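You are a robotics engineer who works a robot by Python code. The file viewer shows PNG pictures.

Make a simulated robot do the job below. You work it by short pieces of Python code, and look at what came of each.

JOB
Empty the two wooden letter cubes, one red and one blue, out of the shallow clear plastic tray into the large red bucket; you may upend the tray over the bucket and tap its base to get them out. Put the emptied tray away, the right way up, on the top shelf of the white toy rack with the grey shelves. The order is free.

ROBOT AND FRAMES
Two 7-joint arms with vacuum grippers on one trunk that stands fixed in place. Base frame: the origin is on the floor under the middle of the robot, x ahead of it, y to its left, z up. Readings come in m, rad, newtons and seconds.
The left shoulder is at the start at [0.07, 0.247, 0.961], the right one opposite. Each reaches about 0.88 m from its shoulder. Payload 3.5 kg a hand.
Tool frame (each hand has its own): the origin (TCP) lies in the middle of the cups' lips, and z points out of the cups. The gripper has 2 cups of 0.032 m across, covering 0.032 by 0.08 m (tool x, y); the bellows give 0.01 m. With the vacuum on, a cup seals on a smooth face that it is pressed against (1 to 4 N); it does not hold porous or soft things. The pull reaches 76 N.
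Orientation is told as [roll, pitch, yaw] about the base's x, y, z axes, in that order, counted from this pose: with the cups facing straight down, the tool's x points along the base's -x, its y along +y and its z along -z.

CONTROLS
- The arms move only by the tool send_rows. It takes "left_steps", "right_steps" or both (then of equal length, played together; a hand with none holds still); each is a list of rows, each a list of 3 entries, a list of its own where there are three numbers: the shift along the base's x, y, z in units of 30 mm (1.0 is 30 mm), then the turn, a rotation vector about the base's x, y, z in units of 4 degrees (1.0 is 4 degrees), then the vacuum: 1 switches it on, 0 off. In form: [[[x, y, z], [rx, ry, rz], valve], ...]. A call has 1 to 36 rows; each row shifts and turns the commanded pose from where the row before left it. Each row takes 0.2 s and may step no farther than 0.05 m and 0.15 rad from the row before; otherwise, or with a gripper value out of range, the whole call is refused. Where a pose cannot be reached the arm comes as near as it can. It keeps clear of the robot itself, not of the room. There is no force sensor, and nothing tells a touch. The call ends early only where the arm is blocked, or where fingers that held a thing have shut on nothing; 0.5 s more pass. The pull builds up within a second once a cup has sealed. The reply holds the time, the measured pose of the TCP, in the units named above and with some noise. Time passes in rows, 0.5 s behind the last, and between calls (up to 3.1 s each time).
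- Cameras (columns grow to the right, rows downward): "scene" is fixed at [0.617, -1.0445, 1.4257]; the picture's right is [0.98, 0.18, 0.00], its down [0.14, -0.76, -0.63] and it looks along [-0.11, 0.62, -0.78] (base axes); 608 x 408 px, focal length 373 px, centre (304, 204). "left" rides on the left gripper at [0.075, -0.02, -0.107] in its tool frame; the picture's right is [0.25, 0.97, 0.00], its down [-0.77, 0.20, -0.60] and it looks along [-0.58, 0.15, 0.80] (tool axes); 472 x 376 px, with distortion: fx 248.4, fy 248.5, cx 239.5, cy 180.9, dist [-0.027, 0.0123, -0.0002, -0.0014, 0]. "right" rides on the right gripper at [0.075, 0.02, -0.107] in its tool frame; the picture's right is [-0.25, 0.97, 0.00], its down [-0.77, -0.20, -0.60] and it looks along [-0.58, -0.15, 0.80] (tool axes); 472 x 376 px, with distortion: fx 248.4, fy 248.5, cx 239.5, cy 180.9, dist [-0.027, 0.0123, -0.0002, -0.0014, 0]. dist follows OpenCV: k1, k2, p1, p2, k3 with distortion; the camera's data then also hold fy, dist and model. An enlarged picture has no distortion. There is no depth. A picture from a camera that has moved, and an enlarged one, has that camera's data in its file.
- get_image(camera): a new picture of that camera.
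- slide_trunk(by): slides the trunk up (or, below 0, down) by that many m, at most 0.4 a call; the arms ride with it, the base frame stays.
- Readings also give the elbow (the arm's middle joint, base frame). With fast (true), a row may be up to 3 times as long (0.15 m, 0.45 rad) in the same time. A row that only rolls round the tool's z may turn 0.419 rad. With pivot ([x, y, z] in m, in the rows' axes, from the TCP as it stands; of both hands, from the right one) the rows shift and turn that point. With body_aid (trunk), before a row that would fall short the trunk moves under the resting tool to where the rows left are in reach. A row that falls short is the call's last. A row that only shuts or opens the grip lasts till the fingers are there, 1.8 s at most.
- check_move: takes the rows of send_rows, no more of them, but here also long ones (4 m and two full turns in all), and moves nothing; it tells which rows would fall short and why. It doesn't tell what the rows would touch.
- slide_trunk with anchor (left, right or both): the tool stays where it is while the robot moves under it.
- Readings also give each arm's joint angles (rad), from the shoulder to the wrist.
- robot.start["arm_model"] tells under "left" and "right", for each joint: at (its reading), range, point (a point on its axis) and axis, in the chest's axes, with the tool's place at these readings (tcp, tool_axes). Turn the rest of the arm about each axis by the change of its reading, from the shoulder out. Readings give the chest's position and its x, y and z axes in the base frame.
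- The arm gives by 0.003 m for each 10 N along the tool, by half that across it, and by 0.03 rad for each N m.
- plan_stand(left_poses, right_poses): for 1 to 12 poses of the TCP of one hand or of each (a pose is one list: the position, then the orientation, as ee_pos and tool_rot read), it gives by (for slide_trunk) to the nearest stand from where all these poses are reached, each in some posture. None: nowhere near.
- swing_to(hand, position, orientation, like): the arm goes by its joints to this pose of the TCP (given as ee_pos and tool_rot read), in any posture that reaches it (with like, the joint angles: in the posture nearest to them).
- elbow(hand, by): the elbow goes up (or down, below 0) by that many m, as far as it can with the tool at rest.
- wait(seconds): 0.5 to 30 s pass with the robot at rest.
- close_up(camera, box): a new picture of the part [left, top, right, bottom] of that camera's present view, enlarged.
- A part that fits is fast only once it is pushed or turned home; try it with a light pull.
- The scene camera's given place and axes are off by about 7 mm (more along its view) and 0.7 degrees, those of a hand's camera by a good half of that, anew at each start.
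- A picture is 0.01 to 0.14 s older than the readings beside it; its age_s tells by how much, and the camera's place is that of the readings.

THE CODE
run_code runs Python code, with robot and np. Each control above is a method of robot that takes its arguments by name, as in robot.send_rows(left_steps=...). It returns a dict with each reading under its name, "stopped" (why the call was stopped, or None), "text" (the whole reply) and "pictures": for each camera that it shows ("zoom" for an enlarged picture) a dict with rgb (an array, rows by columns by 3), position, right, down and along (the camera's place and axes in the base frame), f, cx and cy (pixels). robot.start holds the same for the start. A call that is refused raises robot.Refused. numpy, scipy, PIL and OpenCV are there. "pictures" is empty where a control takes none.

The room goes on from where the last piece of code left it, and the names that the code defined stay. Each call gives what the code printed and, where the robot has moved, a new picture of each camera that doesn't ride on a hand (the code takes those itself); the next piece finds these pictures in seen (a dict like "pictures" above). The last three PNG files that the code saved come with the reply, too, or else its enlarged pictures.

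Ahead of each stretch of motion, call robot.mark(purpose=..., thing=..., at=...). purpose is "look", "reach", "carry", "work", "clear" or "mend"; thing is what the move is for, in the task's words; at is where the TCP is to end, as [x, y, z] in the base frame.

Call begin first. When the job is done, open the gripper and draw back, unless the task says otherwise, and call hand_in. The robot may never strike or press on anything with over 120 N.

Request:
begin()

```text
The code runs in /workdir/runs/start0.
time_s: 0.0
left_ee_pos: [0.5899, -0.0155, 0.9477]
left_tool_rot: [0.001, 0.001, 0.0]
left_joint angles: [2.456, -0.267, 0.522, 1.152, 0.443, -1.243, 0.143]
left_elbow: [0.3056, 0.1391, 1.207]
right_ee_pos: [0.4057, -0.4439, 0.9371]
right_tool_rot: [0.001, 0.001, -0.001]
right_joint angles: [2.899, 0.014, -0.644, 2.011, -0.222, -0.915, -0.454]
right_elbow: [0.1811, -0.2705, 1.3053]
trunk travel left (down, up): [-0.457, 0.383]
chest position: [0.0001, 0.0004, 0.9608]
chest axes: [[1.0, -0.0004, -0.0001], [0.0004, 1.0, 0.0001], [0.0001, -0.0001, 1.0]]
at 0 s; pictures: scene
```

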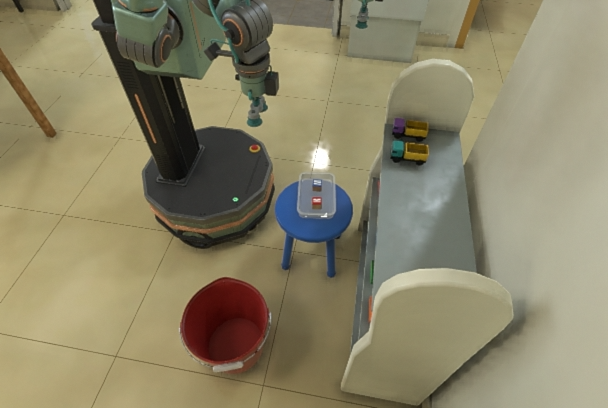

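```python
from PIL import Image
import json
print({k:v for k,v in robot.start.items() if k not in('pictures','text')})
def save(p,n): Image.fromarray(np.asarray(p['rgb']).astype('uint8')).save(n)
def meta(p): return {k:v for k,v in p.items() if k!='rgb'}
S0=robot.start['pictures']['scene']; print(meta(S0))
r=robot.close_up(camera='scene',box=[268,155,368,255]); Z1=r['pictures']['zoom']; print(meta(Z1), Z1['rgb'].shape); save(Z1,'z1.png')
r=robot.get_image(camera='left'); L0=r['pictures']['left']; save(L0,'l0.png'); print(meta(L0))
r=robot.get_image(camera='right'); R0=r['pictures']['right']; save(R0,'r0.png'); print(meta(R0))
```

```text
{'stopped': None, 'time_s': 0.0, 'left_ee_pos': [0.5899, -0.0155, 0.9477], 'left_tool_rot': [0.001, 0.001, 0.0], 'left_joint angles': [2.456, -0.267, 0.522, 1.152, 0.443, -1.243, 0.143], 'left_elbow': [0.3056, 0.1391, 1.207], 'right_ee_pos': [0.4057, -0.4439, 0.9371], 'right_tool_rot': [0.001, 0.001, -0.001], 'right_joint angles': [2.899, 0.014, -0.644, 2.011, -0.222, -0.915, -0.454], 'right_elbow': [0.1811, -0.2705, 1.3053], 'trunk travel left (down, up)': [-0.457, 0.383], 'chest position': [0.0001, 0.0004, 0.9608], 'chest axes': [[1.0, -0.0004, -0.0001], [0.0004, 1.0, 0.0001], [0.0001, -0.0001, 1.0]], 'arm_model': {'left': {'at': [2.45655, -0.26756, 0.5222, 1.15209, 0.44401, -1.24337, 0.14259], 'range': [[-1.15192, 2.96706], [-0.40143, 2.56563], [-2.56563, 2.56563], [0.03491, 2.51327], [-1.46608, 1.46608], [-2.00713, 2.00713], [-3.00197, 3.00197]], 'point': [[0.0699, 0.1743, 0.0001], [0.0699, 0.2469, 0.0], [0.1353, 0.2185, 0.0801], [0.3061, 0.1375, 0.2467], [0.517, -0.004, 0.2017], [0.5898, -0.0145, 0.1767], [0.5898, -0.0145, 0.1217]], 'axis': [[0.0, -1.0, 0.0001], [-0.7744, 0.0001, 0.6326], [-0.6101, 0.2643, -0.7469], [0.5312, 0.8359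, -0.1381], [0.3184, -0.0459, 0.9468], [-0.1424, -0.9898, -0.0001], [0.0001, -0.0001, 1.0]], 'slides': [False, False, False, False, False, False, False], 'tcp': [0.5898, -0.0145, -0.0133], 'tool_axes': [[-1.0, 0.0004, 0.0001], [0.0004, 1.0, 0.0001], [-0.0001, 0.0001, -1.0]]}, 'right': {'at': [2.89812, 0.01379, -0.64385, 2.01044, -0.22183, -0.9149, -0.45396], 'range': [[-1.15192, 2.96706], [-0.40143, 2.56563], [-2.56563, 2.56563], [0.03491, 2.51327], [-1.46608, 1.46608], [-2.00713, 2.00713], [-3.00197, 3.00197]], 'point': [[0.0699, -0.1741, 0.0001], [0.0699, -0.2466, 0.0001], [0.0957, -0.248, 0.1041], [0.18, -0.2701, 0.3406], [0.3501, -0.416, 0.213], [0.4054, -0.4431, 0.1656], [0.4055, -0.4431, 0.1106]], 'axis': [[0.0, -1.0, 0.0001], [0.9706, 0.0, -0.2409], [0.2408, -0.0137, 0.9705], [0.5853, 0.7997, -0.134], [-0.5475, 0.2679, -0.7928], [-0.4394, -0.8983, -0.0001], [0.0004, -0.0001, -1.0]], 'slides': [False, False, False, False, False, False, False], 'tcp': [0.4055, -0.4431, -0.0244], 'tool_axes': [[-1.0, 0.001, -0.0004], [0.001, 1.0, -0.0001], [0.0004, -0.0001, -1.0]]}}}
{'position': array([ 0.617 , -1.0445,  1.4257]), 'right': array([0.9838, 0.1794, 0.    ]), 'down': array([ 0.1395, -0.7647, -0.6291]), 'along': array([-0.1129,  0.6189, -0.7774]), 'f': 373.0, 'cx': 304.0, 'cy': 204.0, 'age_s': 0.025}
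{'position': array([ 0.617 , -1.0445,  1.4257]), 'right': array([0.9838, 0.1794, 0.    ]), 'down': array([ 0.1395, -0.7647, -0.6291]), 'along': array([-0.1129,  0.6189, -0.7774]), 'f': 1521.7, 'cx': 246.9, 'cy': 199.9, 'age_s': 0.025} (408, 608, 3)
{'position': array([ 0.5155, -0.0341,  1.0573]), 'right': array([-2.531e-01,  9.675e-01,  9.000e-04]), 'down': array([0.7718, 0.2014, 0.6032]), 'along': array([ 0.5834,  0.1534, -0.7975]), 'f': 248.4, 'cx': 239.5, 'cy': 180.9, 'fy': 248.5, 'dist': array([-0.027 ,  0.0123, -0.0002, -0.0014,  0.    ]), 'model': 'radial', 'age_s': 0.022}
{'position': array([ 0.3317, -0.4249,  1.0438]), 'right': array([ 0.2544,  0.9671, -0.0018]), 'down': array([ 0.7709, -0.2017,  0.6041]), 'along': array([ 0.5839, -0.1551, -0.7969]), 'f': 248.4, 'cx': 239.5, 'cy': 180.9, 'fy': 248.5, 'dist': array([-0.027 ,  0.0123, -0.0002, -0.0014,  0.    ]), 'model': 'radial', 'age_s': 0.016}
at 0 s; pictures: z1.png, l0.png, r0.png
```

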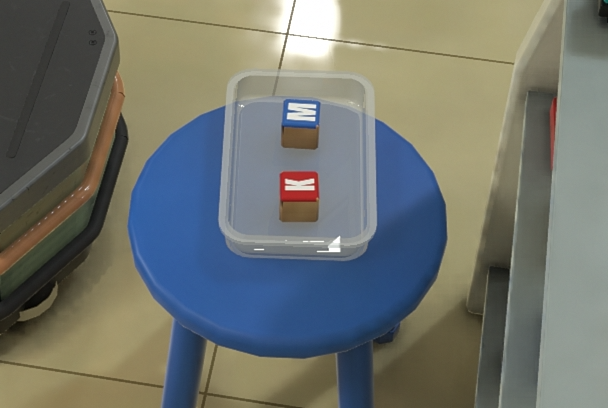

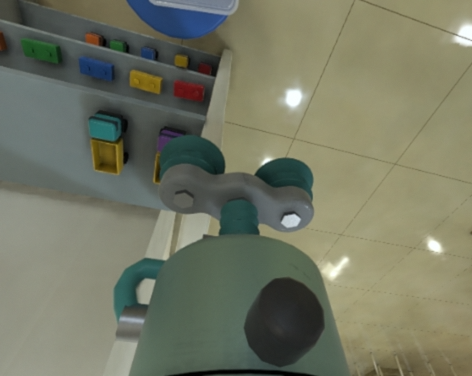

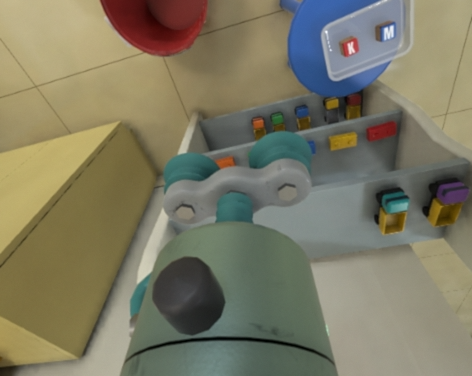

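```python
r=robot.close_up(camera='right',box=[300,0,430,100]); ZR=r['pictures']['zoom']; print(meta(ZR), ZR['rgb'].shape); save(ZR,'zr.png')
r=robot.close_up(camera='scene',box=[284,165,352,233]); Z2=r['pictures']['zoom']; print(meta(Z2), Z2['rgb'].shape); save(Z2,'z2.png')
r=robot.close_up(camera='scene',box=[165,265,290,385]); Z3=r['pictures']['zoom']; print(meta(Z3), Z3['rgb'].shape); save(Z3,'z3.png')
```

```text
{'position': array([ 0.3317, -0.4249,  1.0438]), 'right': array([ 0.2544,  0.9671, -0.0018]), 'down': array([ 0.7709, -0.2017,  0.6041]), 'along': array([ 0.5839, -0.1551, -0.7969]), 'f': 879.9, 'cx': -215.7, 'cy': 657.4, 'age_s': 0.016} (376, 472, 3)
{'position': array([ 0.617 , -1.0445,  1.4257]), 'right': array([0.9838, 0.1794, 0.    ]), 'down': array([ 0.1395, -0.7647, -0.6291]), 'along': array([-0.1129,  0.6189, -0.7774]), 'f': 2237.8, 'cx': 220.0, 'cy': 234.0, 'age_s': 0.025} (408, 608, 3)
{'position': array([ 0.617 , -1.0445,  1.4257]), 'right': array([0.9838, 0.1794, 0.    ]), 'down': array([ 0.1395, -0.7647, -0.6291]), 'along': array([-0.1129,  0.6189, -0.7774]), 'f': 1268.1, 'cx': 564.1, 'cy': -207.4, 'age_s': 0.025} (408, 608, 3)
at 0 s; pictures: zr.png, z2.png, z3.png
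```

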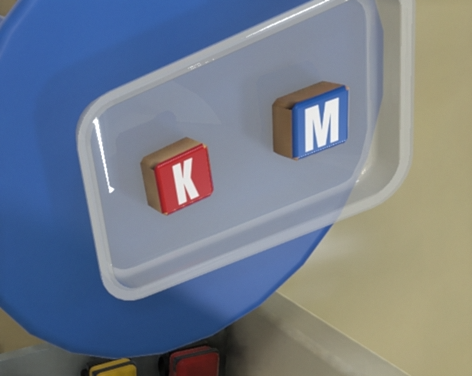

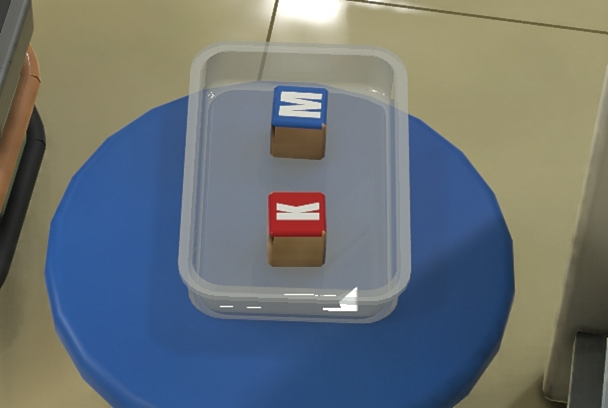

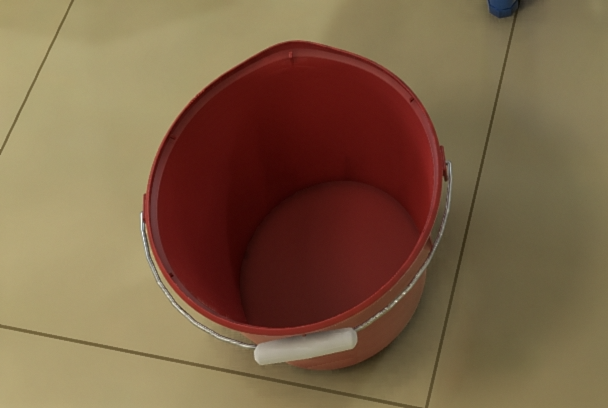

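```python
import cv2
np.set_printoptions(precision=4,suppress=True)
def ray(p,u,v):
    f=p['f']; fy=p.get('fy',f)
    if 'dist' in p and p['dist'] is not None:
        K=np.array([[f,0,p['cx']],[0,fy,p['cy']],[0,0,1.]])
        x,y=cv2.undistortPoints(np.array([[[u,v]]],float),K,np.array(p['dist'],float))[0,0]
    else: x,y=(u-p['cx'])/f,(v-p['cy'])/fy
    d=np.array(p['along'])+x*np.array(p['right'])+y*np.array(p['down'])
    return np.array(p['position'],float),d/np.linalg.norm(d)
def proj(p,X):
    X=np.atleast_2d(X)-p['position']
    c=np.stack([X@p['right'],X@p['down'],X@p['along']],1)
    f=p['f']; fy=p.get('fy',f)
    K=np.array([[f,0,p['cx']],[0,fy,p['cy']],[0,0,1.]])
    d=np.array(p.get('dist',np.zeros(5)),float)
    return cv2.projectPoints(c,np.zeros(3),np.zeros(3),K,d)[0][:,0]
def onz(p,u,v,z):
    o,d=ray(p,u,v); return o+d*(z-o[2])/d[2]
def tri(*obs):
    A=np.zeros((3,3));b=np.zeros(3);rs=[]
    for p,u,v in obs:
        o,d=ray(p,u,v);M=np.eye(3)-np.outer(d,d);A+=M;b+=M@o;rs.append((o,M))
    X=np.linalg.solve(A,b); return X,[float(np.linalg.norm(M@(X-o))) for o,M in rs]
print('red',tri((Z2,297.5,212),(ZR,185,180)))
print('blue',tri((Z2,300.5,104.5),(ZR,322,123)))
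# corners of red top
for a,b in [((269,194),(206,144)),((326,194),(214,192)),((326,233),(165,214)),((268,233),(154,166))]:
    print(tri((Z2,*a),(ZR,*b)))
for a,b in [((274,87),(346,87)),((328,88),(348,137)),((327,124),(298,157)),((271,123),(294,106))]:
    print(tri((Z2,*a),(ZR,*b)))
def big(p,box,s,n):
    im=Image.fromarray(np.asarray(p['rgb']).astype('uint8')).crop(box); im=im.resize((int(im.width*s),int(im.height*s)),Image.LANCZOS); im.save(n)
r=robot.close_up(camera='scene',box=[340,40,530,300]); Z4=r['pictures']['zoom']; print(meta(Z4)); save(Z4,'z4.png')
r=robot.close_up(camera='right',box=[300,130,472,270]); ZR2=r['pictures']['zoom']; print(meta(ZR2)); save(ZR2,'zr2.png')
r=robot.close_up(camera='left',box=[50,40,250,210]); ZL2=r['pictures']['zoom']; print(meta(ZL2)); save(ZL2,'zl2.png')
```

```text
red (array([ 0.5038, -0.1861,  0.3736]), [0.005386403974427815, 0.00538640397442767])
blue (array([ 0.492 , -0.0996,  0.3742]), [0.005527159091354567, 0.005527159091354662])
(array([ 0.4849, -0.173 ,  0.3721]), [0.004415495238846179, 0.004415495238846077])
(array([ 0.5181, -0.1644,  0.3677]), [0.005650870401764864, 0.005650870401764991])
(array([ 0.5229, -0.1984,  0.3719]), [0.0058714761722220106, 0.0058714761722221676])
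(array([ 0.4892, -0.2074,  0.3763]), [0.0052534515359393685, 0.005253451535939405])
(array([ 0.4738, -0.0882,  0.3757]), [0.004599588975813075, 0.004599588975813034])
(array([ 0.5063, -0.0795,  0.37  ]), [0.0061867703483199235, 0.006186770348319846])
(array([ 0.5101, -0.111 ,  0.3711]), [0.006379396066248298, 0.006379396066248243])
(array([ 0.4766, -0.1194,  0.376 ]), [0.005050181429060102, 0.005050181429060151])
{'position': array([ 0.617 , -1.0445,  1.4257]), 'right': array([0.9838, 0.1794, 0.    ]), 'down': array([ 0.1395, -0.7647, -0.6291]), 'along': array([-0.1129,  0.6189, -0.7774]), 'f': 585.3, 'cx': 131.0, 'cy': 257.4, 'age_s': 0.025}
{'position': array([ 0.3317, -0.4249,  1.0438]), 'right': array([ 0.2544,  0.9671, -0.0018]), 'down': array([ 0.7709, -0.2017,  0.6041]), 'along': array([ 0.5839, -0.1551, -0.7969]), 'f': 656.4, 'cx': -157.5, 'cy': 136.6, 'age_s': 0.016}
{'position': array([ 0.5155, -0.0341,  1.0573]), 'right': array([-0.2531,  0.9675,  0.0009]), 'down': array([0.7718, 0.2014, 0.6032]), 'along': array([ 0.5834,  0.1534, -0.7975]), 'f': 543.8, 'cx': 433.8, 'cy': 311.8, 'age_s': 0.022}
at 0 s; pictures: z4.png, zr2.png, zl2.png
```

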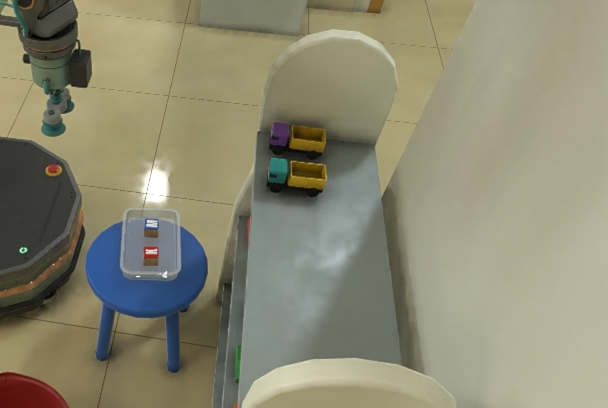

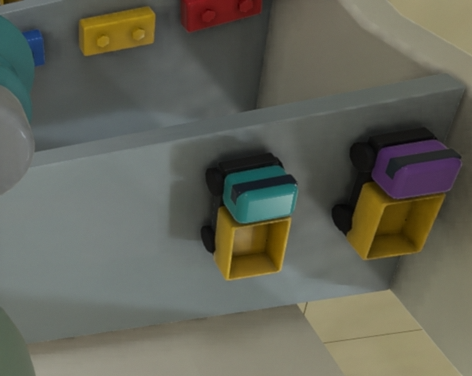

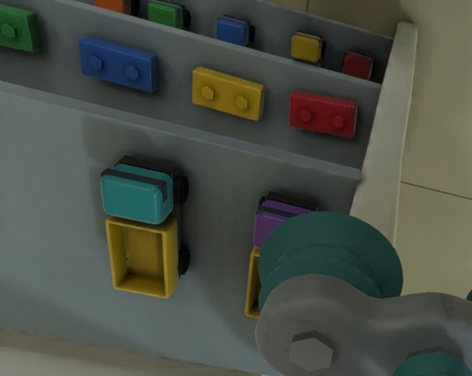

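```python
# shelf
print('shelf front-far corner',tri((Z4,257,131),(ZR2,466,88),(ZL2,358,181)))
print('shelf back-far corner',tri((Z4,375,144),(ZR2,390,288)))
print('teal roof',tri((Z4,279,165),(ZR2,263,197),(ZL2,135,197)))
print('teal roof hands',tri((ZR2,263,197),(ZL2,135,197)))
print('bed corner',tri((Z4,326,163),(ZR2,282,272),(ZL2,167,297)), tri((ZR2,282,272),(ZL2,167,297)))
print('bed corner',tri((Z4,327,178),(ZR2,229,279),(ZL2,113,288)), tri((ZR2,229,279),(ZL2,113,288)))
r=robot.close_up(camera='scene',box=[222,55,292,135]); Z5=r['pictures']['zoom']; print(meta(Z5)); save(Z5,'z5.png')
r=robot.close_up(camera='right',box=[85,0,225,90]); ZR3=r['pictures']['zoom']; print(meta(ZR3)); save(ZR3,'zr3.png')
r=robot.close_up(camera='left',box=[120,0,250,60]); ZL3=r['pictures']['zoom']; print(meta(ZL3)); save(ZL3,'zl3.png')
```

```text
shelf front-far corner (array([ 0.702 , -0.048 ,  0.6435]), [0.004265291058259706, 0.005742265397389224, 0.003357674268934216])
shelf back-far corner (array([ 0.9375, -0.0457,  0.6399]), [0.006485985824765822, 0.00648598582476579])
teal roof (array([ 0.7373, -0.2015,  0.6869]), [0.008503379753338544, 0.009701199988724114, 0.001965524907140376])
teal roof hands (array([ 0.7412, -0.2046,  0.677 ]), [0.003949921394074929, 0.003949921394074903])
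bed corner (array([ 0.8233, -0.1806,  0.6896]), [0.0063871149681760395, 0.007484320871891338, 0.001799994396807737]) (array([ 0.8273, -0.1825,  0.6824]), [0.0034783342445491314, 0.003478334244549132])
bed corner (array([ 0.8233, -0.2217,  0.69  ]), [0.00663735036392726, 0.00857554731038126, 0.002991119043660157]) (array([ 0.8265, -0.2242,  0.6833]), [0.004896745607909762, 0.004896745607909852])
{'position': array([ 0.617 , -1.0445,  1.4257]), 'right': array([0.9838, 0.1794, 0.    ]), 'down': array([ 0.1395, -0.7647, -0.6291]), 'along': array([-0.1129,  0.6189, -0.7774]), 'f': 1902.2, 'cx': 543.7, 'cy': 759.9, 'age_s': 0.025}
{'position': array([ 0.3317, -0.4249,  1.0438]), 'right': array([ 0.2544,  0.9671, -0.0018]), 'down': array([ 0.7709, -0.2017,  0.6041]), 'along': array([ 0.5839, -0.1551, -0.7969]), 'f': 828.2, 'cx': 520.2, 'cy': 645.1, 'age_s': 0.016}
{'position': array([ 0.5155, -0.0341,  1.0573]), 'right': array([-0.2531,  0.9675,  0.0009]), 'down': array([0.7718, 0.2014, 0.6032]), 'along': array([ 0.5834,  0.1534, -0.7975]), 'f': 892.3, 'cx': 433.2, 'cy': 718.6, 'age_s': 0.022}
at 0 s; pictures: z5.png, zr3.png, zl3.png
```

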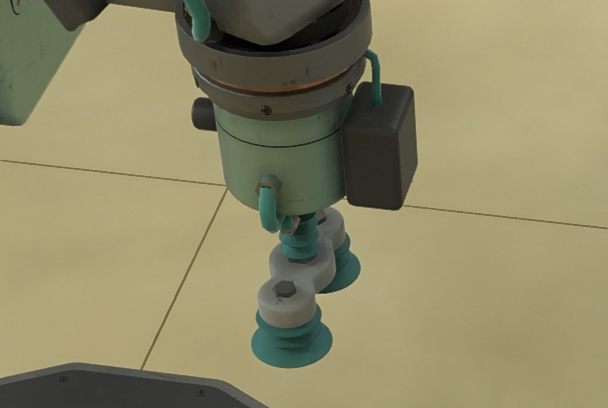

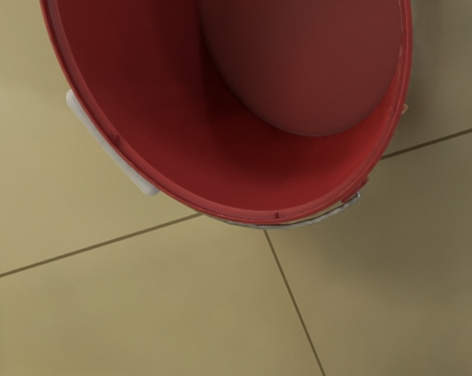

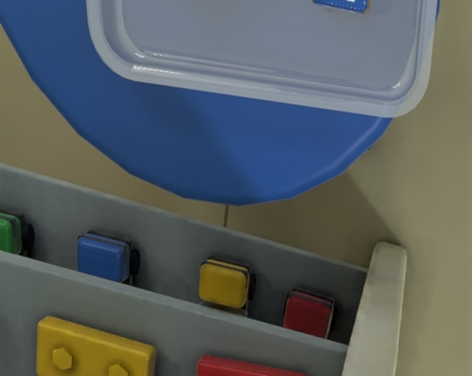

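```python
r=robot.close_up(camera='right',box=[315,15,385,85]); ZR4=r['pictures']['zoom']; print(meta(ZR4)); big(ZR4,(0,0,472,376),2,'a.png')
r=robot.close_up(camera='right',box=[355,0,425,65]); ZR5=r['pictures']['zoom']; print(meta(ZR5)); big(ZR5,(0,0,472,376),2,'b.png')
big(Z2,(150,20,450,340),3,'c.png')
```

```text
{'position': array([ 0.3317, -0.4249,  1.0438]), 'right': array([ 0.2544,  0.9671, -0.0018]), 'down': array([ 0.7709, -0.2017,  0.6041]), 'along': array([ 0.5839, -0.1551, -0.7969]), 'f': 1300.5, 'cx': -350.6, 'cy': 881.2, 'age_s': 0.016}
{'position': array([ 0.3317, -0.4249,  1.0438]), 'right': array([ 0.2544,  0.9671, -0.0018]), 'down': array([ 0.7709, -0.2017,  0.6041]), 'along': array([ 0.5839, -0.1551, -0.7969]), 'f': 1401.2, 'cx': -626.9, 'cy': 1036.5, 'age_s': 0.016}
at 0 s; pictures: a.png, b.png, c.png
```

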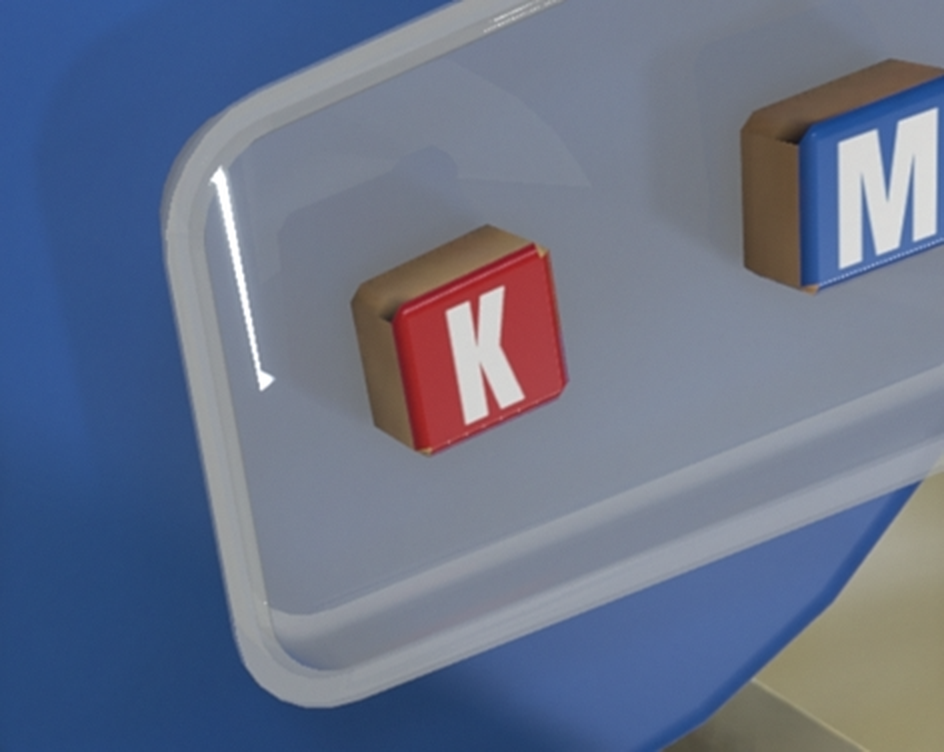

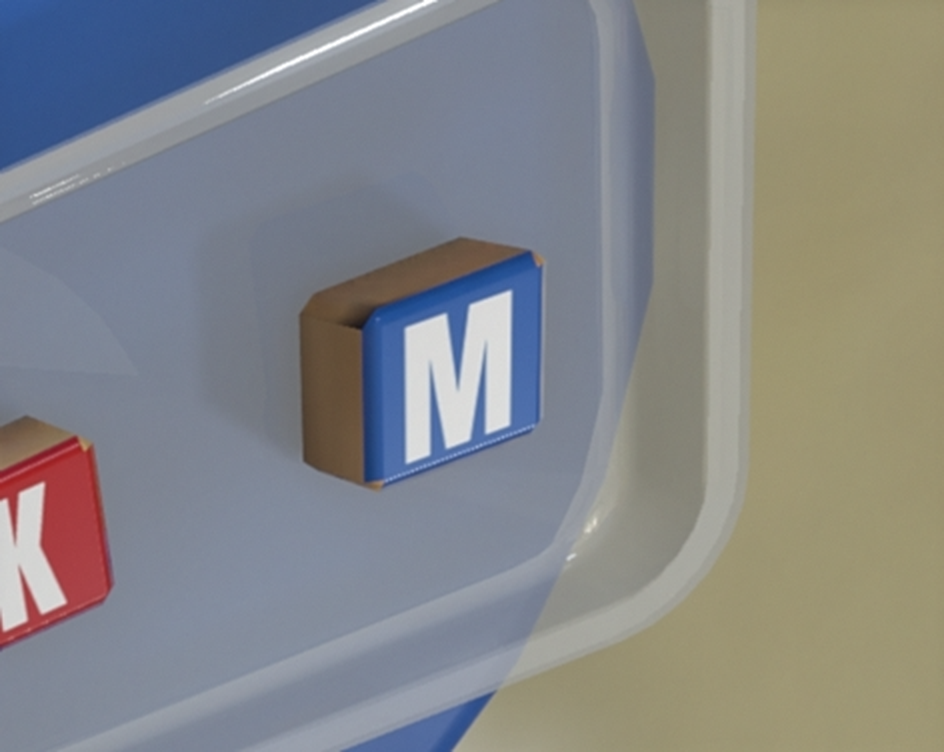

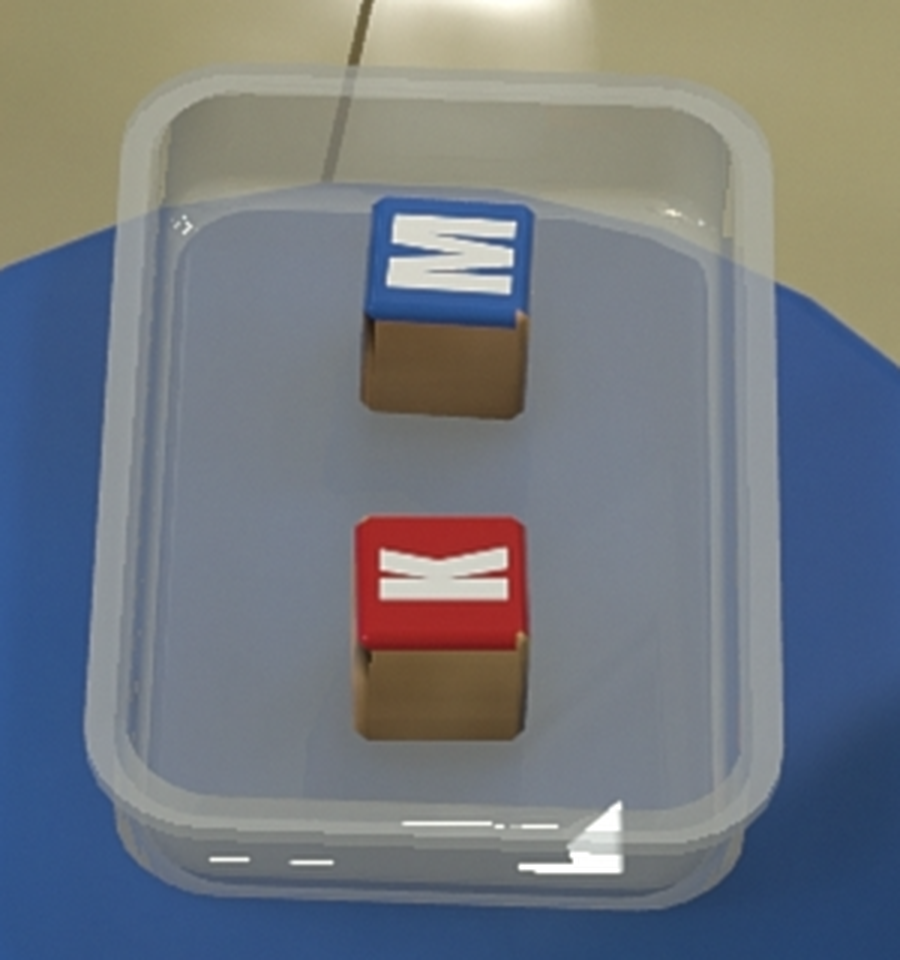

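```python
from scipy.spatial.transform import Rotation as Rot
from scipy.optimize import least_squares
def adj(p,c):
    q=dict(p); B=np.stack([p['right'],p['down'],p['along']],1)
    U,_,Vt=np.linalg.svd(B); B=U@Vt
    B2=B@Rot.from_rotvec(c[3:6]).as_matrix()
    q['position']=np.array(p['position'])+B@c[:3]; q['right'],q['down'],q['along']=B2.T
    return q
cc=lambda u,v:(150+(u+.5)/3-.5,20+(v+.5)/3-.5)
h2=lambda u,v:((u+.5)/2-.5,(v+.5)/2-.5)
for p in (S0,Z1,Z2,Z3,Z4,Z5): p['cam']=0
for p in (R0,ZR,ZR2,ZR3,ZR4,ZR5): p['cam']=1
for p in (L0,ZL2,ZL3): p['cam']=2
r=robot.close_up(camera='scene',box=[335,0,400,45]); Z6=r['pictures']['zoom']; Z6['cam']=0; save(Z6,'a.png')
r=robot.close_up(camera='scene',box=[330,150,530,408]); Z7=r['pictures']['zoom']; Z7['cam']=0; big(Z7,(0,0,608,408),1.5,'b.png')
big(R0,(0,0,472,376),2,'c.png')
```

```text
at 0 s; pictures: a.png, b.png, c.png
```

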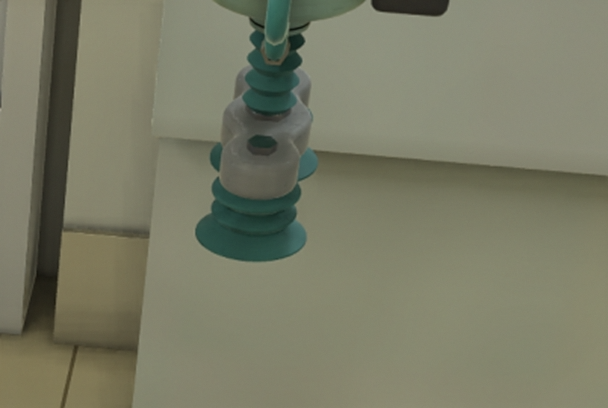

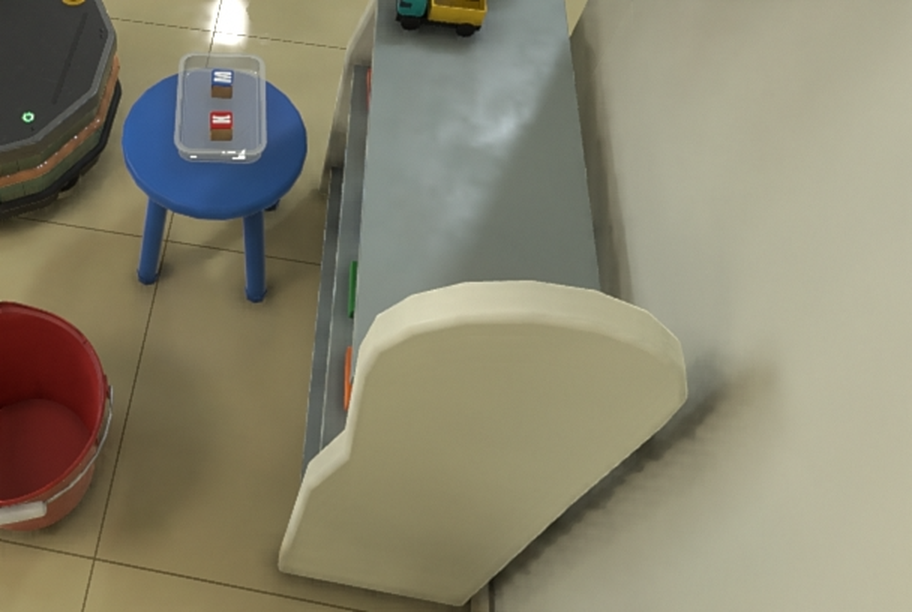

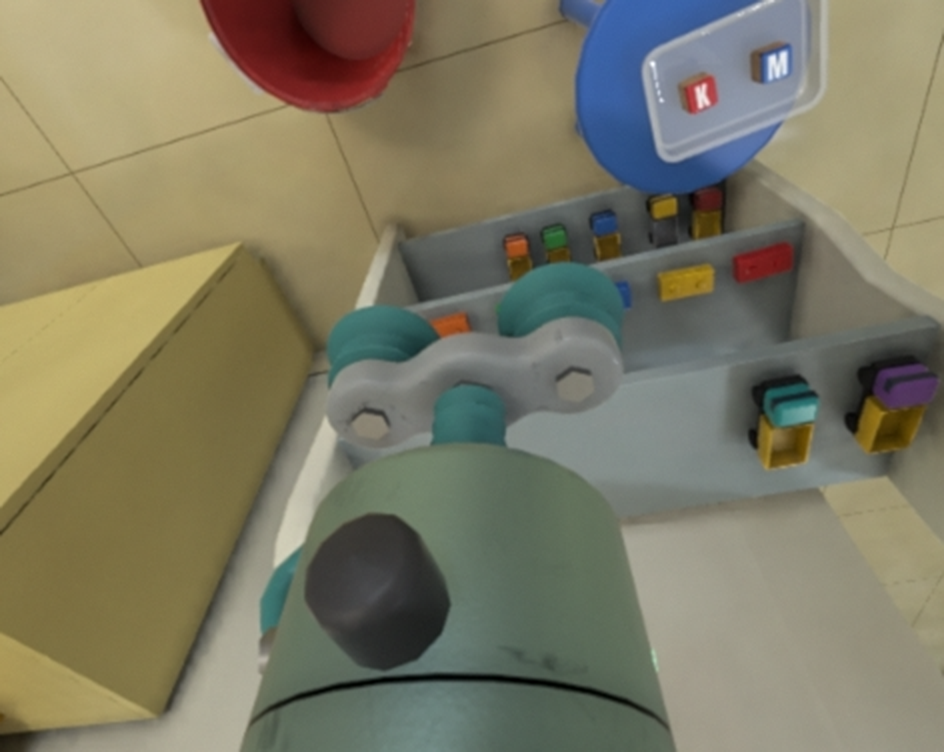

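```python
h15=lambda u,v:((u+.5)/1.5-.5,(v+.5)/1.5-.5)
PT={ # name: list of (pic,u,v,sigma_px)
'M0':[(Z2,*cc(392,214),.7),(ZR5,*h2(512,290),.7)],'M1':[(Z2,*cc(516,219),.7),(ZR5,*h2(509,423),.7)],
'M2':[(Z2,*cc(511,295),.7),(ZR5,*h2(408,463),.7)],'M3':[(Z2,*cc(386,290),.7),(ZR5,*h2(405,328),.7)],
'K0':[(Z2,*cc(380,548),.7),(ZR4,*h2(504,286),.7)],'K1':[(Z2,*cc(508,547),.7),(ZR4,*h2(524,398),.7)],
'K2':[(Z2,*cc(508,600),.7),(ZR4,*h2(466,425),.7)],'K3':[(Z2,*cc(379,600),.7),(ZR4,*h2(446,310),.7)],
'sh_ff':[(Z4,257,131,1.5),(ZR2,466,88,2),(ZL2,358,181,2)],'sh_bf':[(Z4,375,144,1.5),(ZR2,390,288,1.5)],
'bed1':[(Z4,326,163,1),(ZR2,282,272,1),(ZL2,167,297,1)],'bed2':[(Z4,327,178,1),(ZR2,229,279,1),(ZL2,113,288,1)],
}
KN=[(Z5,292,342,np.array([0.4057,-0.4439-.024,0.9371]),2.5),(Z6,251,236,np.array([0.5899,-0.0155-.024,0.9477]),3.5)]
def rr(P,cx,cy,yaw,a,b,rad):
    c,s=np.cos(yaw),np.sin(yaw); d=P[:2]-[cx,cy]; l=np.abs([c*d[0]+s*d[1],-s*d[0]+c*d[1]])-[a-rad,b-rad]
    return np.linalg.norm(np.maximum(l,0))+min(l.max(),0)-rad
RIM=[(Z2,*cc(*q)) for q in [(300,64),(600,72),(775,250),(780,500),(783,720),(600,847),(300,839),(88,700),(104,400),(118,170),(145,88),(748,108),(755,818),(112,797)]]+\
    [(ZR4,*h2(*q)) for q in [(450,3),(260,90),(185,155),(165,260),(195,450),(232,640),(275,695),(350,705),(600,608),(900,488)]]+\
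    [(ZR5,*h2(*q)) for q in [(757,30),(752,300),(745,490),(700,590),(600,650),(330,750),(10,167),(360,8)]]+\
    [(ZL3,*q) for q in [(87,10),(100,59),(140,83),(260,100),(380,117),(415,108),(432,50)]]
FLR=[(Z2,*cc(*q)) for q in [(182,300),(172,500),(163,700),(706,300),(709,500),(711,750),(300,211),(580,218),(200,227),(690,243)]]+\
    [(ZR4,*h2(*q)) for q in [(400,587),(600,502),(900,372)]]+[(ZR5,*h2(*q)) for q in [(598,100),(601,350),(450,598),(150,714),(580,520)]]
BR=[(Z3,*q) for q in [(144,215),(160,145),(200,92),(380,63),(425,110),(444,180),(425,258),(370,311),(290,336),(215,324),(165,280)]]+\
   [(ZR3,*q) for q in [(41,5),(62,65),(110,143),(170,196),(260,223),(330,205),(385,150),(407,80),(412,20)]]
BB=[(Z3,*q) for q in [(241,270),(260,222),(300,190),(345,180),(390,196),(415,228)]]+[(ZR3,*q) for q in [(199,20),(222,78),(270,123),(320,136),(370,115),(397,70)]]
SF=[(Z7,*h15(376,20)),(Z7,*h15(367,150)),(Z7,*h15(357,300)),(ZR2,40,167),(ZR2,250,128),(ZR2,430,95),(ZL2,10,93),(ZL2,250,153)]
SB=[(Z7,*h15(567,20)),(Z7,*h15(583,150)),(Z7,*h15(598,280)),(ZR2,40,342),(ZR2,300,303)]
names=list(PT)
def unpack(x): return x[:18].reshape(3,6),x[18:29],x[29:35],x[35:39],x[39:].reshape(-1,3)
def res(x):
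    C,T,Bk,Sh,P=unpack(x); r=[]
    cache={}
    def A(p):
        if id(p) not in cache: cache[id(p)]=adj(p,C[p['cam']])
        return cache[id(p)]
    r+=list(C[0]/[.005,.005,.009,.008,.008,.008])
    for i in(1,2): r+=list(C[i]/[.003,.003,.004,.0045,.0045,.0045])
    for n,X in zip(names,P):
        for p,u,v,s in PT[n]: r+=list((proj(A(p),X)[0]-[u,v])/s)
    for p,u,v,X,s in KN: r+=list((proj(A(p),X)[0]-[u,v])/s)
    for p,u,v in RIM: r.append(rr(onz(A(p),u,v,T[6]),*T[:6])/.001)
    for p,u,v in FLR: r.append(rr(onz(A(p),u,v,T[10]),*T[:3],*T[7:10])/.0015)
    for p,u,v in BR: r.append((np.linalg.norm(onz(A(p),u,v,Bk[3])[:2]-Bk[:2])-Bk[2])/.002)
    for p,u,v in BB: r.append((np.linalg.norm(onz(A(p),u,v,Bk[5])[:2]-Bk[:2])-Bk[4])/.003)
    r.append((Bk[5]-.01)/.008)
    for L,k in((SF,0),(SB,1)):
        for p,u,v in L:
            Q=onz(A(p),u,v,Sh[3]); r.append((Q[0]-Sh[k]-Sh[2]*(Q[1]+.35))/.002)
    r.append((P[names.index('sh_ff')][2]-Sh[3])/.002); r.append((P[names.index('sh_bf')][2]-Sh[3])/.002)
    return np.array(r)
x0=np.concatenate([np.zeros(18),[.498,-.143,.136,.07,.1,.025,.38,.055,.085,.015,.34],[.33,-.6,.14,.27,.1,.01],[.70,.94,0,.64],np.ravel([tri(*[o[:3] for o in PT[n]])[0] for n in names])])
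sol=least_squares(res,x0,loss='soft_l1',x_scale=.01)
sd=np.sqrt(np.diag(np.linalg.inv(sol.jac.T@sol.jac)))
for a,b in zip(unpack(sol.x),unpack(sd)): print(a,'\n +-',b)
print(np.sqrt(np.mean(sol.fun**2)),np.abs(sol.fun).max())
```

```text
[[-0.0066  0.002  -0.0058 -0.0041  0.0041  0.0029]
 [ 0.0005  0.0029 -0.0035 -0.0055  0.0026 -0.0008]
 [ 0.0007 -0.0003  0.0015  0.0014  0.0013 -0.0014]] 
 +- [[0.0033 0.0025 0.0044 0.0029 0.0036 0.003 ]
 [0.0023 0.0027 0.0022 0.004  0.0032 0.0029]
 [0.0028 0.002  0.0027 0.0037 0.0042 0.0036]]
[ 0.5006 -0.1421  0.1394  0.071   0.1063  0.0253  0.3591  0.0575  0.0915
  0.0159  0.3283] 
 +- [0.0023 0.0032 0.0045 0.0005 0.0007 0.0012 0.0045 0.0008 0.0021 0.0027
 0.0055]
[ 0.2818 -0.6392  0.1397  0.2634  0.1017  0.0116] 
 +- [0.0033 0.0035 0.001  0.005  0.0016 0.0065]
[0.7021 0.9386 0.0051 0.6435] 
 +- [0.0019 0.0031 0.0052 0.0034]
[[ 0.4816 -0.0875  0.366 ]
 [ 0.5071 -0.0848  0.3655]
 [ 0.5098 -0.1042  0.3639]
 [ 0.4835 -0.1072  0.3637]
 [ 0.4935 -0.1799  0.366 ]
 [ 0.5191 -0.1745  0.3651]
 [ 0.5215 -0.1877  0.3648]
 [ 0.4955 -0.1924  0.3648]
 [ 0.7049 -0.0468  0.6427]
 [ 0.9394 -0.0471  0.6425]
 [ 0.8259 -0.1801  0.688 ]
 [ 0.826  -0.2218  0.6888]] 
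 +- [[0.0023 0.0035 0.0048]
 [0.0023 0.0036 0.0049]
 [0.0022 0.0034 0.0047]
 [0.0023 0.0034 0.0048]
 [0.0022 0.003  0.0044]
 [0.0022 0.003  0.0045]
 [0.0022 0.003  0.0044]
 [0.0022 0.003  0.0044]
 [0.0023 0.0033 0.0034]
 [0.004  0.004  0.0039]
 [0.0023 0.0027 0.0029]
 [0.0024 0.0026 0.003 ]]
0.5673029813499939 3.1123162626157663
at 0 s; pictures: none, as the robot has not moved
```

```python
C0,T0,Bk0,Sh0,P0=unpack(sol.x)
AM=robot.start['arm_model']
RD=np.diag([-1.,1,-1])
def Rof(rpy): return Rot.from_euler('xyz',rpy).as_matrix()@RD
def rpyof(R): return Rot.from_matrix(R@RD).as_euler('xyz')
def fk(q,h='right',cz=0.9608):
    m=AM[h]; R=np.eye(3); t=np.zeros(3); pts=[]
    for i in range(7):
        a=np.array(m['axis'][i]); a/=np.linalg.norm(a); p=np.array(m['point'][i])
        pts.append(R@p+t)
        Ri=Rot.from_rotvec(a*(q[i]-m['at'][i])).as_matrix()
        t=R@(p-Ri@p)+t; R=R@Ri
    off=np.array([0,0,cz])
    return R@np.array(m['tcp'])+t+off,R@np.array(m['tool_axes']).T,np.array(pts)+off
m=AM['right']; pp=np.array(m['point']); print(np.linalg.norm(np.diff(pp,axis=0),axis=1))
for x in (.73,.74,.75,.76,.77,.78):
    for y in (-.36,-.40):
        r=robot.plan_stand(right_poses=[[x,y,.646,0,0,0]]); print(x,y,r['text'][:200].replace('\n',' | '))
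```

```text
[0.0725 0.1072 0.252  0.2579 0.0777 0.055 ]
0.73 -0.36 by: None
0.73 -0.4 by: None
0.74 -0.36 by: None
0.74 -0.4 by: None
0.75 -0.36 by: None
0.75 -0.4 by: None
0.76 -0.36 by: None
0.76 -0.4 by: None
0.77 -0.36 by: None
0.77 -0.4 by: None
0.78 -0.36 by: None
0.78 -0.4 by: None
at 0 s; pictures: scene
```

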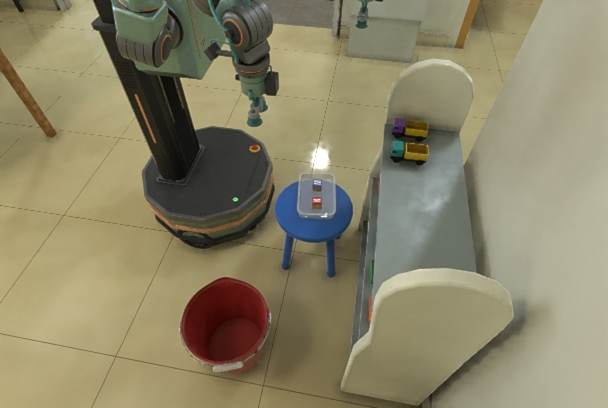

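```python
from scipy.optimize import minimize
def lim(h): return np.array(AM[h]['range'])
def ik(P,R,q0,h='right',cz=0.9608,freez=False,w=1e-3,marg=0.03):
    L=lim(h); lo=L[:,0]+marg; hi=L[:,1]-marg; q0=np.clip(q0,lo+1e-6,hi-1e-6)
    def f(x):
        p,Rr,_=fk(x[:7],h,x[7] if freez else cz)
        return np.concatenate([p-P,.3*Rot.from_matrix(Rr@R.T).as_rotvec(),w*(x[:7]-q0)])
    if freez: s=least_squares(f,np.r_[q0,cz],bounds=(np.r_[lo,.51],np.r_[hi,1.34]))
    else: s=least_squares(f,q0,bounds=(lo,hi))
    return s.x,np.linalg.norm(s.fun[:3]),np.linalg.norm(s.fun[3:6])/.3
rng=np.random.default_rng(0)
def maxx(y,zdir,h='right',n=12,z=.646):
    L=lim(h); best=None
    for k in range(n):
        x0=np.r_[rng.uniform(L[:,0],L[:,1])*.5,.85]; x0[0]=1.5; x0[3]=.3
        cons=[{'type':'eq','fun':lambda x:np.r_[fk(x[:7],h,x[7])[0][1:]-[y,z]]},{'type':'ineq','fun':lambda x:fk(x[:7],h,x[7])[1][:,2]@zdir-np.cos(.005)}]
        s=minimize(lambda x:-fk(x[:7],h,x[7])[0][0],x0,bounds=[tuple(l) for l in L]+[(.51,1.34)],constraints=cons,method='SLSQP')
        if s.success and (best is None or s.fun<best.fun): best=s
    return -best.fun,best.x
for y in(-.25,-.33,-.36,-.40): print(y,maxx(y,np.array([0,0,-1.]),n=4))
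for x in (.66,.68,.70,.71,.72,.73,.74):
    print(x,[ (y,yaw,robot.plan_stand(right_poses=[[x,y,.646,0,0,yaw]])['by']) for y in(-.25,-.33) for yaw in (0,1.57)])
for pit in (.1,.2,.3,.5):
    print(pit,[ (x,robot.plan_stand(right_poses=[[x,-.36,.646,0,-pit,0]])['by']) for x in(.73,.75,.77,.79,.81)])
```

```text
-0.25 (np.float64(0.7646997063556529), array([ 1.6573,  0.0049, -0.0001,  0.1795,  0.0012, -1.473 ,  1.4461,
        0.8359]))
-0.33 (np.float64(0.7596475149320634), array([ 1.658 ,  0.12  , -0.0104,  0.1793, -0.001 , -1.4731, -1.2517,
        0.8359]))
-0.36 (np.float64(0.7553592615787857), array([ 1.6585,  0.1634, -0.0142,  0.1794,  0.0002, -1.4731,  0.8602,
        0.8359]))
-0.4 (np.float64(0.747561011583078), array([ 1.6596,  0.2218, -0.0193,  0.1797,  0.0014, -1.4729,  1.4236,
        0.8359]))
0.66 [(-0.25, 0, -0.1), (-0.25, 1.57, -0.1), (-0.33, 0, -0.1), (-0.33, 1.57, -0.1)]
0.68 [(-0.25, 0, -0.1), (-0.25, 1.57, -0.1), (-0.33, 0, -0.1), (-0.33, 1.57, -0.1)]
0.7 [(-0.25, 0, -0.1), (-0.25, 1.57, -0.1), (-0.33, 0, -0.1), (-0.33, 1.57, -0.1)]
0.71 [(-0.25, 0, -0.1), (-0.25, 1.57, -0.1), (-0.33, 0, -0.1), (-0.33, 1.57, -0.1)]
0.72 [(-0.25, 0, -0.1), (-0.25, 1.57, -0.1), (-0.33, 0, -0.1), (-0.33, 1.57, -0.1)]
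0.73 [(-0.25, 0, None), (-0.25, 1.57, None), (-0.33, 0, None), (-0.33, 1.57, None)]
0.74 [(-0.25, 0, None), (-0.25, 1.57, None), (-0.33, 0, None), (-0.33, 1.57, None)]
0.1 [(0.73, -0.1), (0.75, None), (0.77, None), (0.79, None), (0.81, None)]
0.2 [(0.73, -0.1), (0.75, -0.1), (0.77, None), (0.79, None), (0.81, None)]
0.3 [(0.73, -0.1), (0.75, -0.1), (0.77, -0.1), (0.79, None), (0.81, None)]
0.5 [(0.73, -0.1), (0.75, -0.1), (0.77, -0.1), (0.79, -0.1), (0.81, None)]
at 0 s; pictures: scene
```

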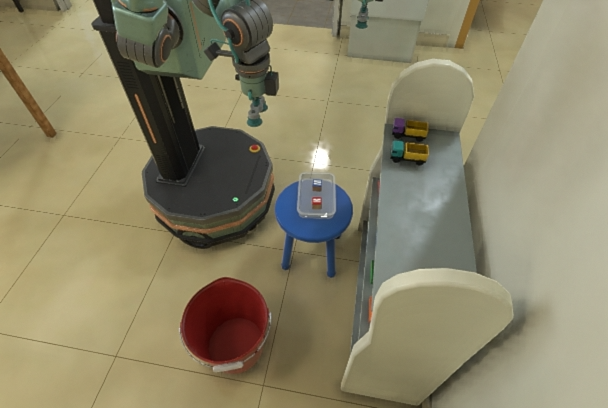

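```python
p0=np.array(robot.start['right_ee_pos'])
def row(dp,rv=(0,0,0),v=0): return [[float(a) for a in np.array(dp)/.03],[float(a) for a in np.degrees(rv)/4],v]
for y in(-.25,-.33,-.37):
    rows=[row(np.array([.70,y,.771])-p0)]+[row([.005,0,0])]*16
    r=robot.check_move(right_steps=rows); print(y,r['text'])
```

```text
-0.25 right hand would fall short: row 15, 16, 17 (row 15: the arm is stretched; short by 0.007 m and 0.0 rad; no clear posture reaches the last pose from here; it does with the tool turned by [0.0, -0.524, 0.0] rad about the base axes; with body_aid the robot looks for a place from which the rows are in reach)
-0.33 right hand would fall short: row 14, 15, 16, 17 (row 14: the arm is stretched; short by 0.006 m and 0.0 rad; no clear posture reaches the last pose from here; it does with the tool turned by [0.0, -0.524, 0.0] rad about the base axes; with body_aid the robot looks for a place from which the rows are in reach)
-0.37 right hand would fall short: row 13, 14, 15, 16, 17 (row 13: the arm is stretched; short by 0.008 m and 0.0 rad; no clear posture reaches the last pose from here; it does with the tool turned by [0.0, -0.524, 0.0] rad about the base axes; with body_aid the robot looks for a place from which the rows are in reach)
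at 0 s; pictures: scene
```

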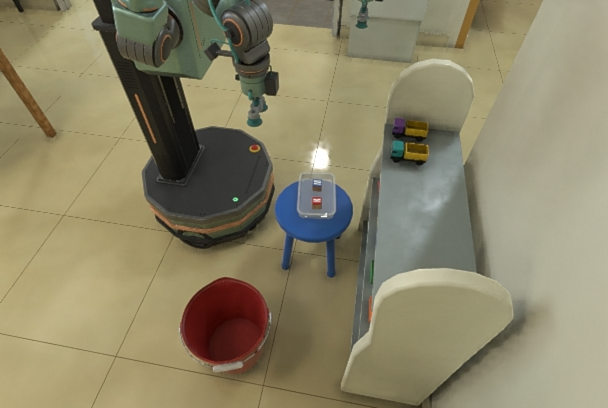

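```python
def Rz(a): return Rot.from_euler('z',a).as_matrix()
def Rpour(psi,tilt): return Rz(psi)@Rot.from_euler('y',tilt).as_matrix()@RD
LIP=np.array([-.10,0,-.03])
def pourpose(psi,tilt,lipz=.38,past=.03):
    R=Rpour(psi,tilt); a=-np.array([np.cos(psi),np.sin(psi),0])
    lip=np.array([Bk0[0],Bk0[1],lipz])+past*a
    return lip-R@LIP,R
def torows(poses,P,R,v=0):
    out=[]
    for p,r in poses:
        out.append(row(p-P,Rot.from_matrix(r@R.T).as_rotvec(),v)); P,R=p,r
    return out
print(Rpour(0,np.radians(125)))
G=np.array([.4635,-.1473,.329]); RG=Rof([0,0,.1394])
for dz in (.12,.2):
  for psid in (-150,-120,-90,-45,8,35,60,90,110,125,145):
    psi=np.radians(psid)
    poses=[(G+[0,0,.1],RG),(G,RG),(G+[0,0,.08],RG)]+[pourpose(psi,np.radians(t)) for t in(0,30,60,80,100,110,120,130,140)]
    poses=[(p+[0,0,dz],r) for p,r in poses]
    r=robot.check_move(right_steps=torows(poses,p0,RD)); print(dz,psid,r['text'][:230])
```

```text
[[ 0.5736  0.     -0.8192]
 [ 0.      1.      0.    ]
 [ 0.8192  0.      0.5736]]
0.12 -150 right hand would fall short: row 12 (row 12: joint 1, 6 at its end (1 is at the shoulder); short by 0.017 m and 0.157 rad; the last pose is in reach with the trunk moved by -0.1 m; with body_aid the robot looks for a place from wh
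0.12 -120 right hand would fall short: row 9, 10, 11, 12 (row 9: joint 1, 6 at its end (1 is at the shoulder); short by 0.007 m and 0.087 rad; the last pose is in reach with the trunk moved by -0.2 m; with body_aid the robot looks for a pla
0.12 -90 right hand would fall short: row 8, 9, 10, 11, 12 (row 8: joint 6 at its end (1 is at the shoulder); short by 0.023 m and 0.227 rad; the last pose is in reach with the trunk moved by -0.3 m; with body_aid the robot looks for a pla
0.12 -45 right hand would fall short: row 7, 8, 9, 10, 11, 12 (row 7: the arm would meet the robot's body; short by 0.015 m and 0.157 rad; the last pose is in reach with the trunk moved by -0.35 m; with body_aid the robot looks for a place
0.12 8 right hand would fall short: row 10, 11, 12 (row 10: joint 6 at its end (1 is at the shoulder); short by 0.008 m and 0.105 rad; the last pose is in reach with the trunk moved by -0.15 m; with body_aid the robot looks for a place f
0.12 35 right hand would fall short: row 12 (row 12: joint 6 at its end (1 is at the shoulder); short by 0.004 m and 0.052 rad; the last pose is in reach with the trunk moved by -0.1 m; with body_aid the robot looks for a place from which
0.12 60 every row is in reach
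0.12 90 every row is in reach
0.12 110 every row is in reach
0.12 125 right hand would fall short: row 8, 9, 10, 11, 12 (row 8: the arm would meet the robot's body; short by 0.014 m and 0.14 rad; another posture of the arm reaches the last pose; with body_aid the robot looks for a place from which t
0.12 145 right hand would fall short: row 8, 9, 10, 11, 12 (row 8: joint 6 at its end (1 is at the shoulder); short by 0.008 m and 0.07 rad; another posture of the arm reaches the last pose; with body_aid the robot looks for a place from w
0.2 -150 right hand would fall short: row 8, 9, 10, 11, 12 (row 8: joint 5 at its end (1 is at the shoulder); short by 0.03 m and 0.279 rad; another posture of the arm reaches the last pose; with body_aid the robot looks for a place from w
0.2 -120 right hand would fall short: row 10, 11, 12 (row 10: joint 6 at its end (1 is at the shoulder); short by 0.004 m and 0.052 rad; the last pose is in reach with the trunk moved by -0.1 m; with body_aid the robot looks for a place fr
0.2 -90 right hand would fall short: row 8, 9, 10, 11, 12 (row 8: joint 6 at its end (1 is at the shoulder); short by 0.018 m and 0.175 rad; the last pose is in reach with the trunk moved by -0.25 m; with body_aid the robot looks for a pl
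0.2 -45 right hand would fall short: row 7, 8, 9, 10, 11, 12 (row 7: the arm would meet the robot's body; short by 0.015 m and 0.14 rad; the last pose is in reach with the trunk moved by -0.25 m; with body_aid the robot looks for a place 
0.2 8 right hand would fall short: row 12 (row 12: joint 6 at its end (1 is at the shoulder); short by 0.017 m and 0.175 rad; the last pose is in reach with the trunk moved by -0.1 m; with body_aid the robot looks for a place from which
0.2 35 every row is in reach
0.2 60 every row is in reach
0.2 90 every row is in reach
0.2 110 every row is in reach
0.2 125 right hand would fall short: row 8, 9, 10, 11, 12 (row 8: the arm would meet the robot's body; short by 0.017 m and 0.157 rad; another posture of the arm reaches the last pose; with body_aid the robot looks for a place from which 
0.2 145 right hand would fall short: row 8, 9, 10, 11, 12 (row 8: joint 6 at its end (1 is at the shoulder); short by 0.011 m and 0.105 rad; another posture of the arm reaches the last pose; with body_aid the robot looks for a place from
at 0 s; pictures: scene
```

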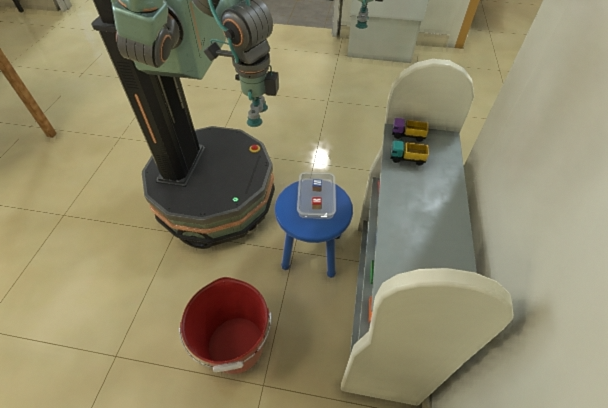

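```python
PL=np.array([.745,-.365,.646])
for dz in (.12,.14):
  for psid in (60,70,80,90):
    psi=np.radians(psid)
    poses=[(G+[0,0,.1],RG),(G,RG),(G+[0,0,.08],RG)]+[pourpose(psi,np.radians(t)) for t in(0,30,60,80,100,110,120,135,100,60)]+[(np.array([.40,-.52,.60]),Rpour(.7,.3)),(np.array([.55,-.42,.69]),Rpour(0.2,0)),(PL+[0,0,.04],RD),(PL,RD),(PL+[0,0,.06],RD),(PL+[-.15,0,.13],RD)]
    poses=[(p+[0,0,dz],r) for p,r in poses]
    r=robot.check_move(right_steps=torows(poses,p0,RD)); print(dz,psid,r['text'][:230])
A=adj(Z1,C0[0])
pts=np.array([onz(A,u,v,.322) for u,v in[(129,215),(447,225),(290,95),(160,140),(420,150)]])
s=least_squares(lambda c:np.linalg.norm(pts[:,:2]-c[:2],axis=1)-c[2],[.5,-.19,.14]);print('stool',s.x,s.fun)
A=adj(Z4,C0[0])
for u,v in[(262,100),(275,58),(330,33),(395,70),(235,205)]:
    o,d=ray(A,u,v); print('far panel',o+d*(-.035-o[1])/d[1])
A=adj(R0,C0[1]); print('near shelf end',onz(A,170,225,.6435),onz(A,177,233,.6435))
A=adj(ZR2,C0[1]); print('truck wheel',onz(A,207,182,.655),onz(A,201,238,.655))
```

```text
0.12 60 every row is in reach
0.12 70 every row is in reach
0.12 80 every row is in reach
0.12 90 every row is in reach
0.14 60 every row is in reach
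0.14 70 every row is in reach
0.14 80 every row is in reach
0.14 90 every row is in reach
stool [ 0.497  -0.1823  0.1477] [-0.0009 -0.0001 -0.0014  0.0017  0.0008]
far panel [ 0.7    -0.035   0.7087]
far panel [ 0.7076 -0.035   0.8044]
far panel [ 0.7935 -0.035   0.8642]
far panel [ 0.9265 -0.035   0.8041]
far panel [ 0.6885 -0.035   0.4027]
near shelf end [ 0.7188 -0.6964  0.6435] [ 0.7496 -0.6917  0.6435]
truck wheel [ 0.7413 -0.2309  0.655 ] [ 0.8072 -0.2311  0.655 ]
at 0 s; pictures: scene
```

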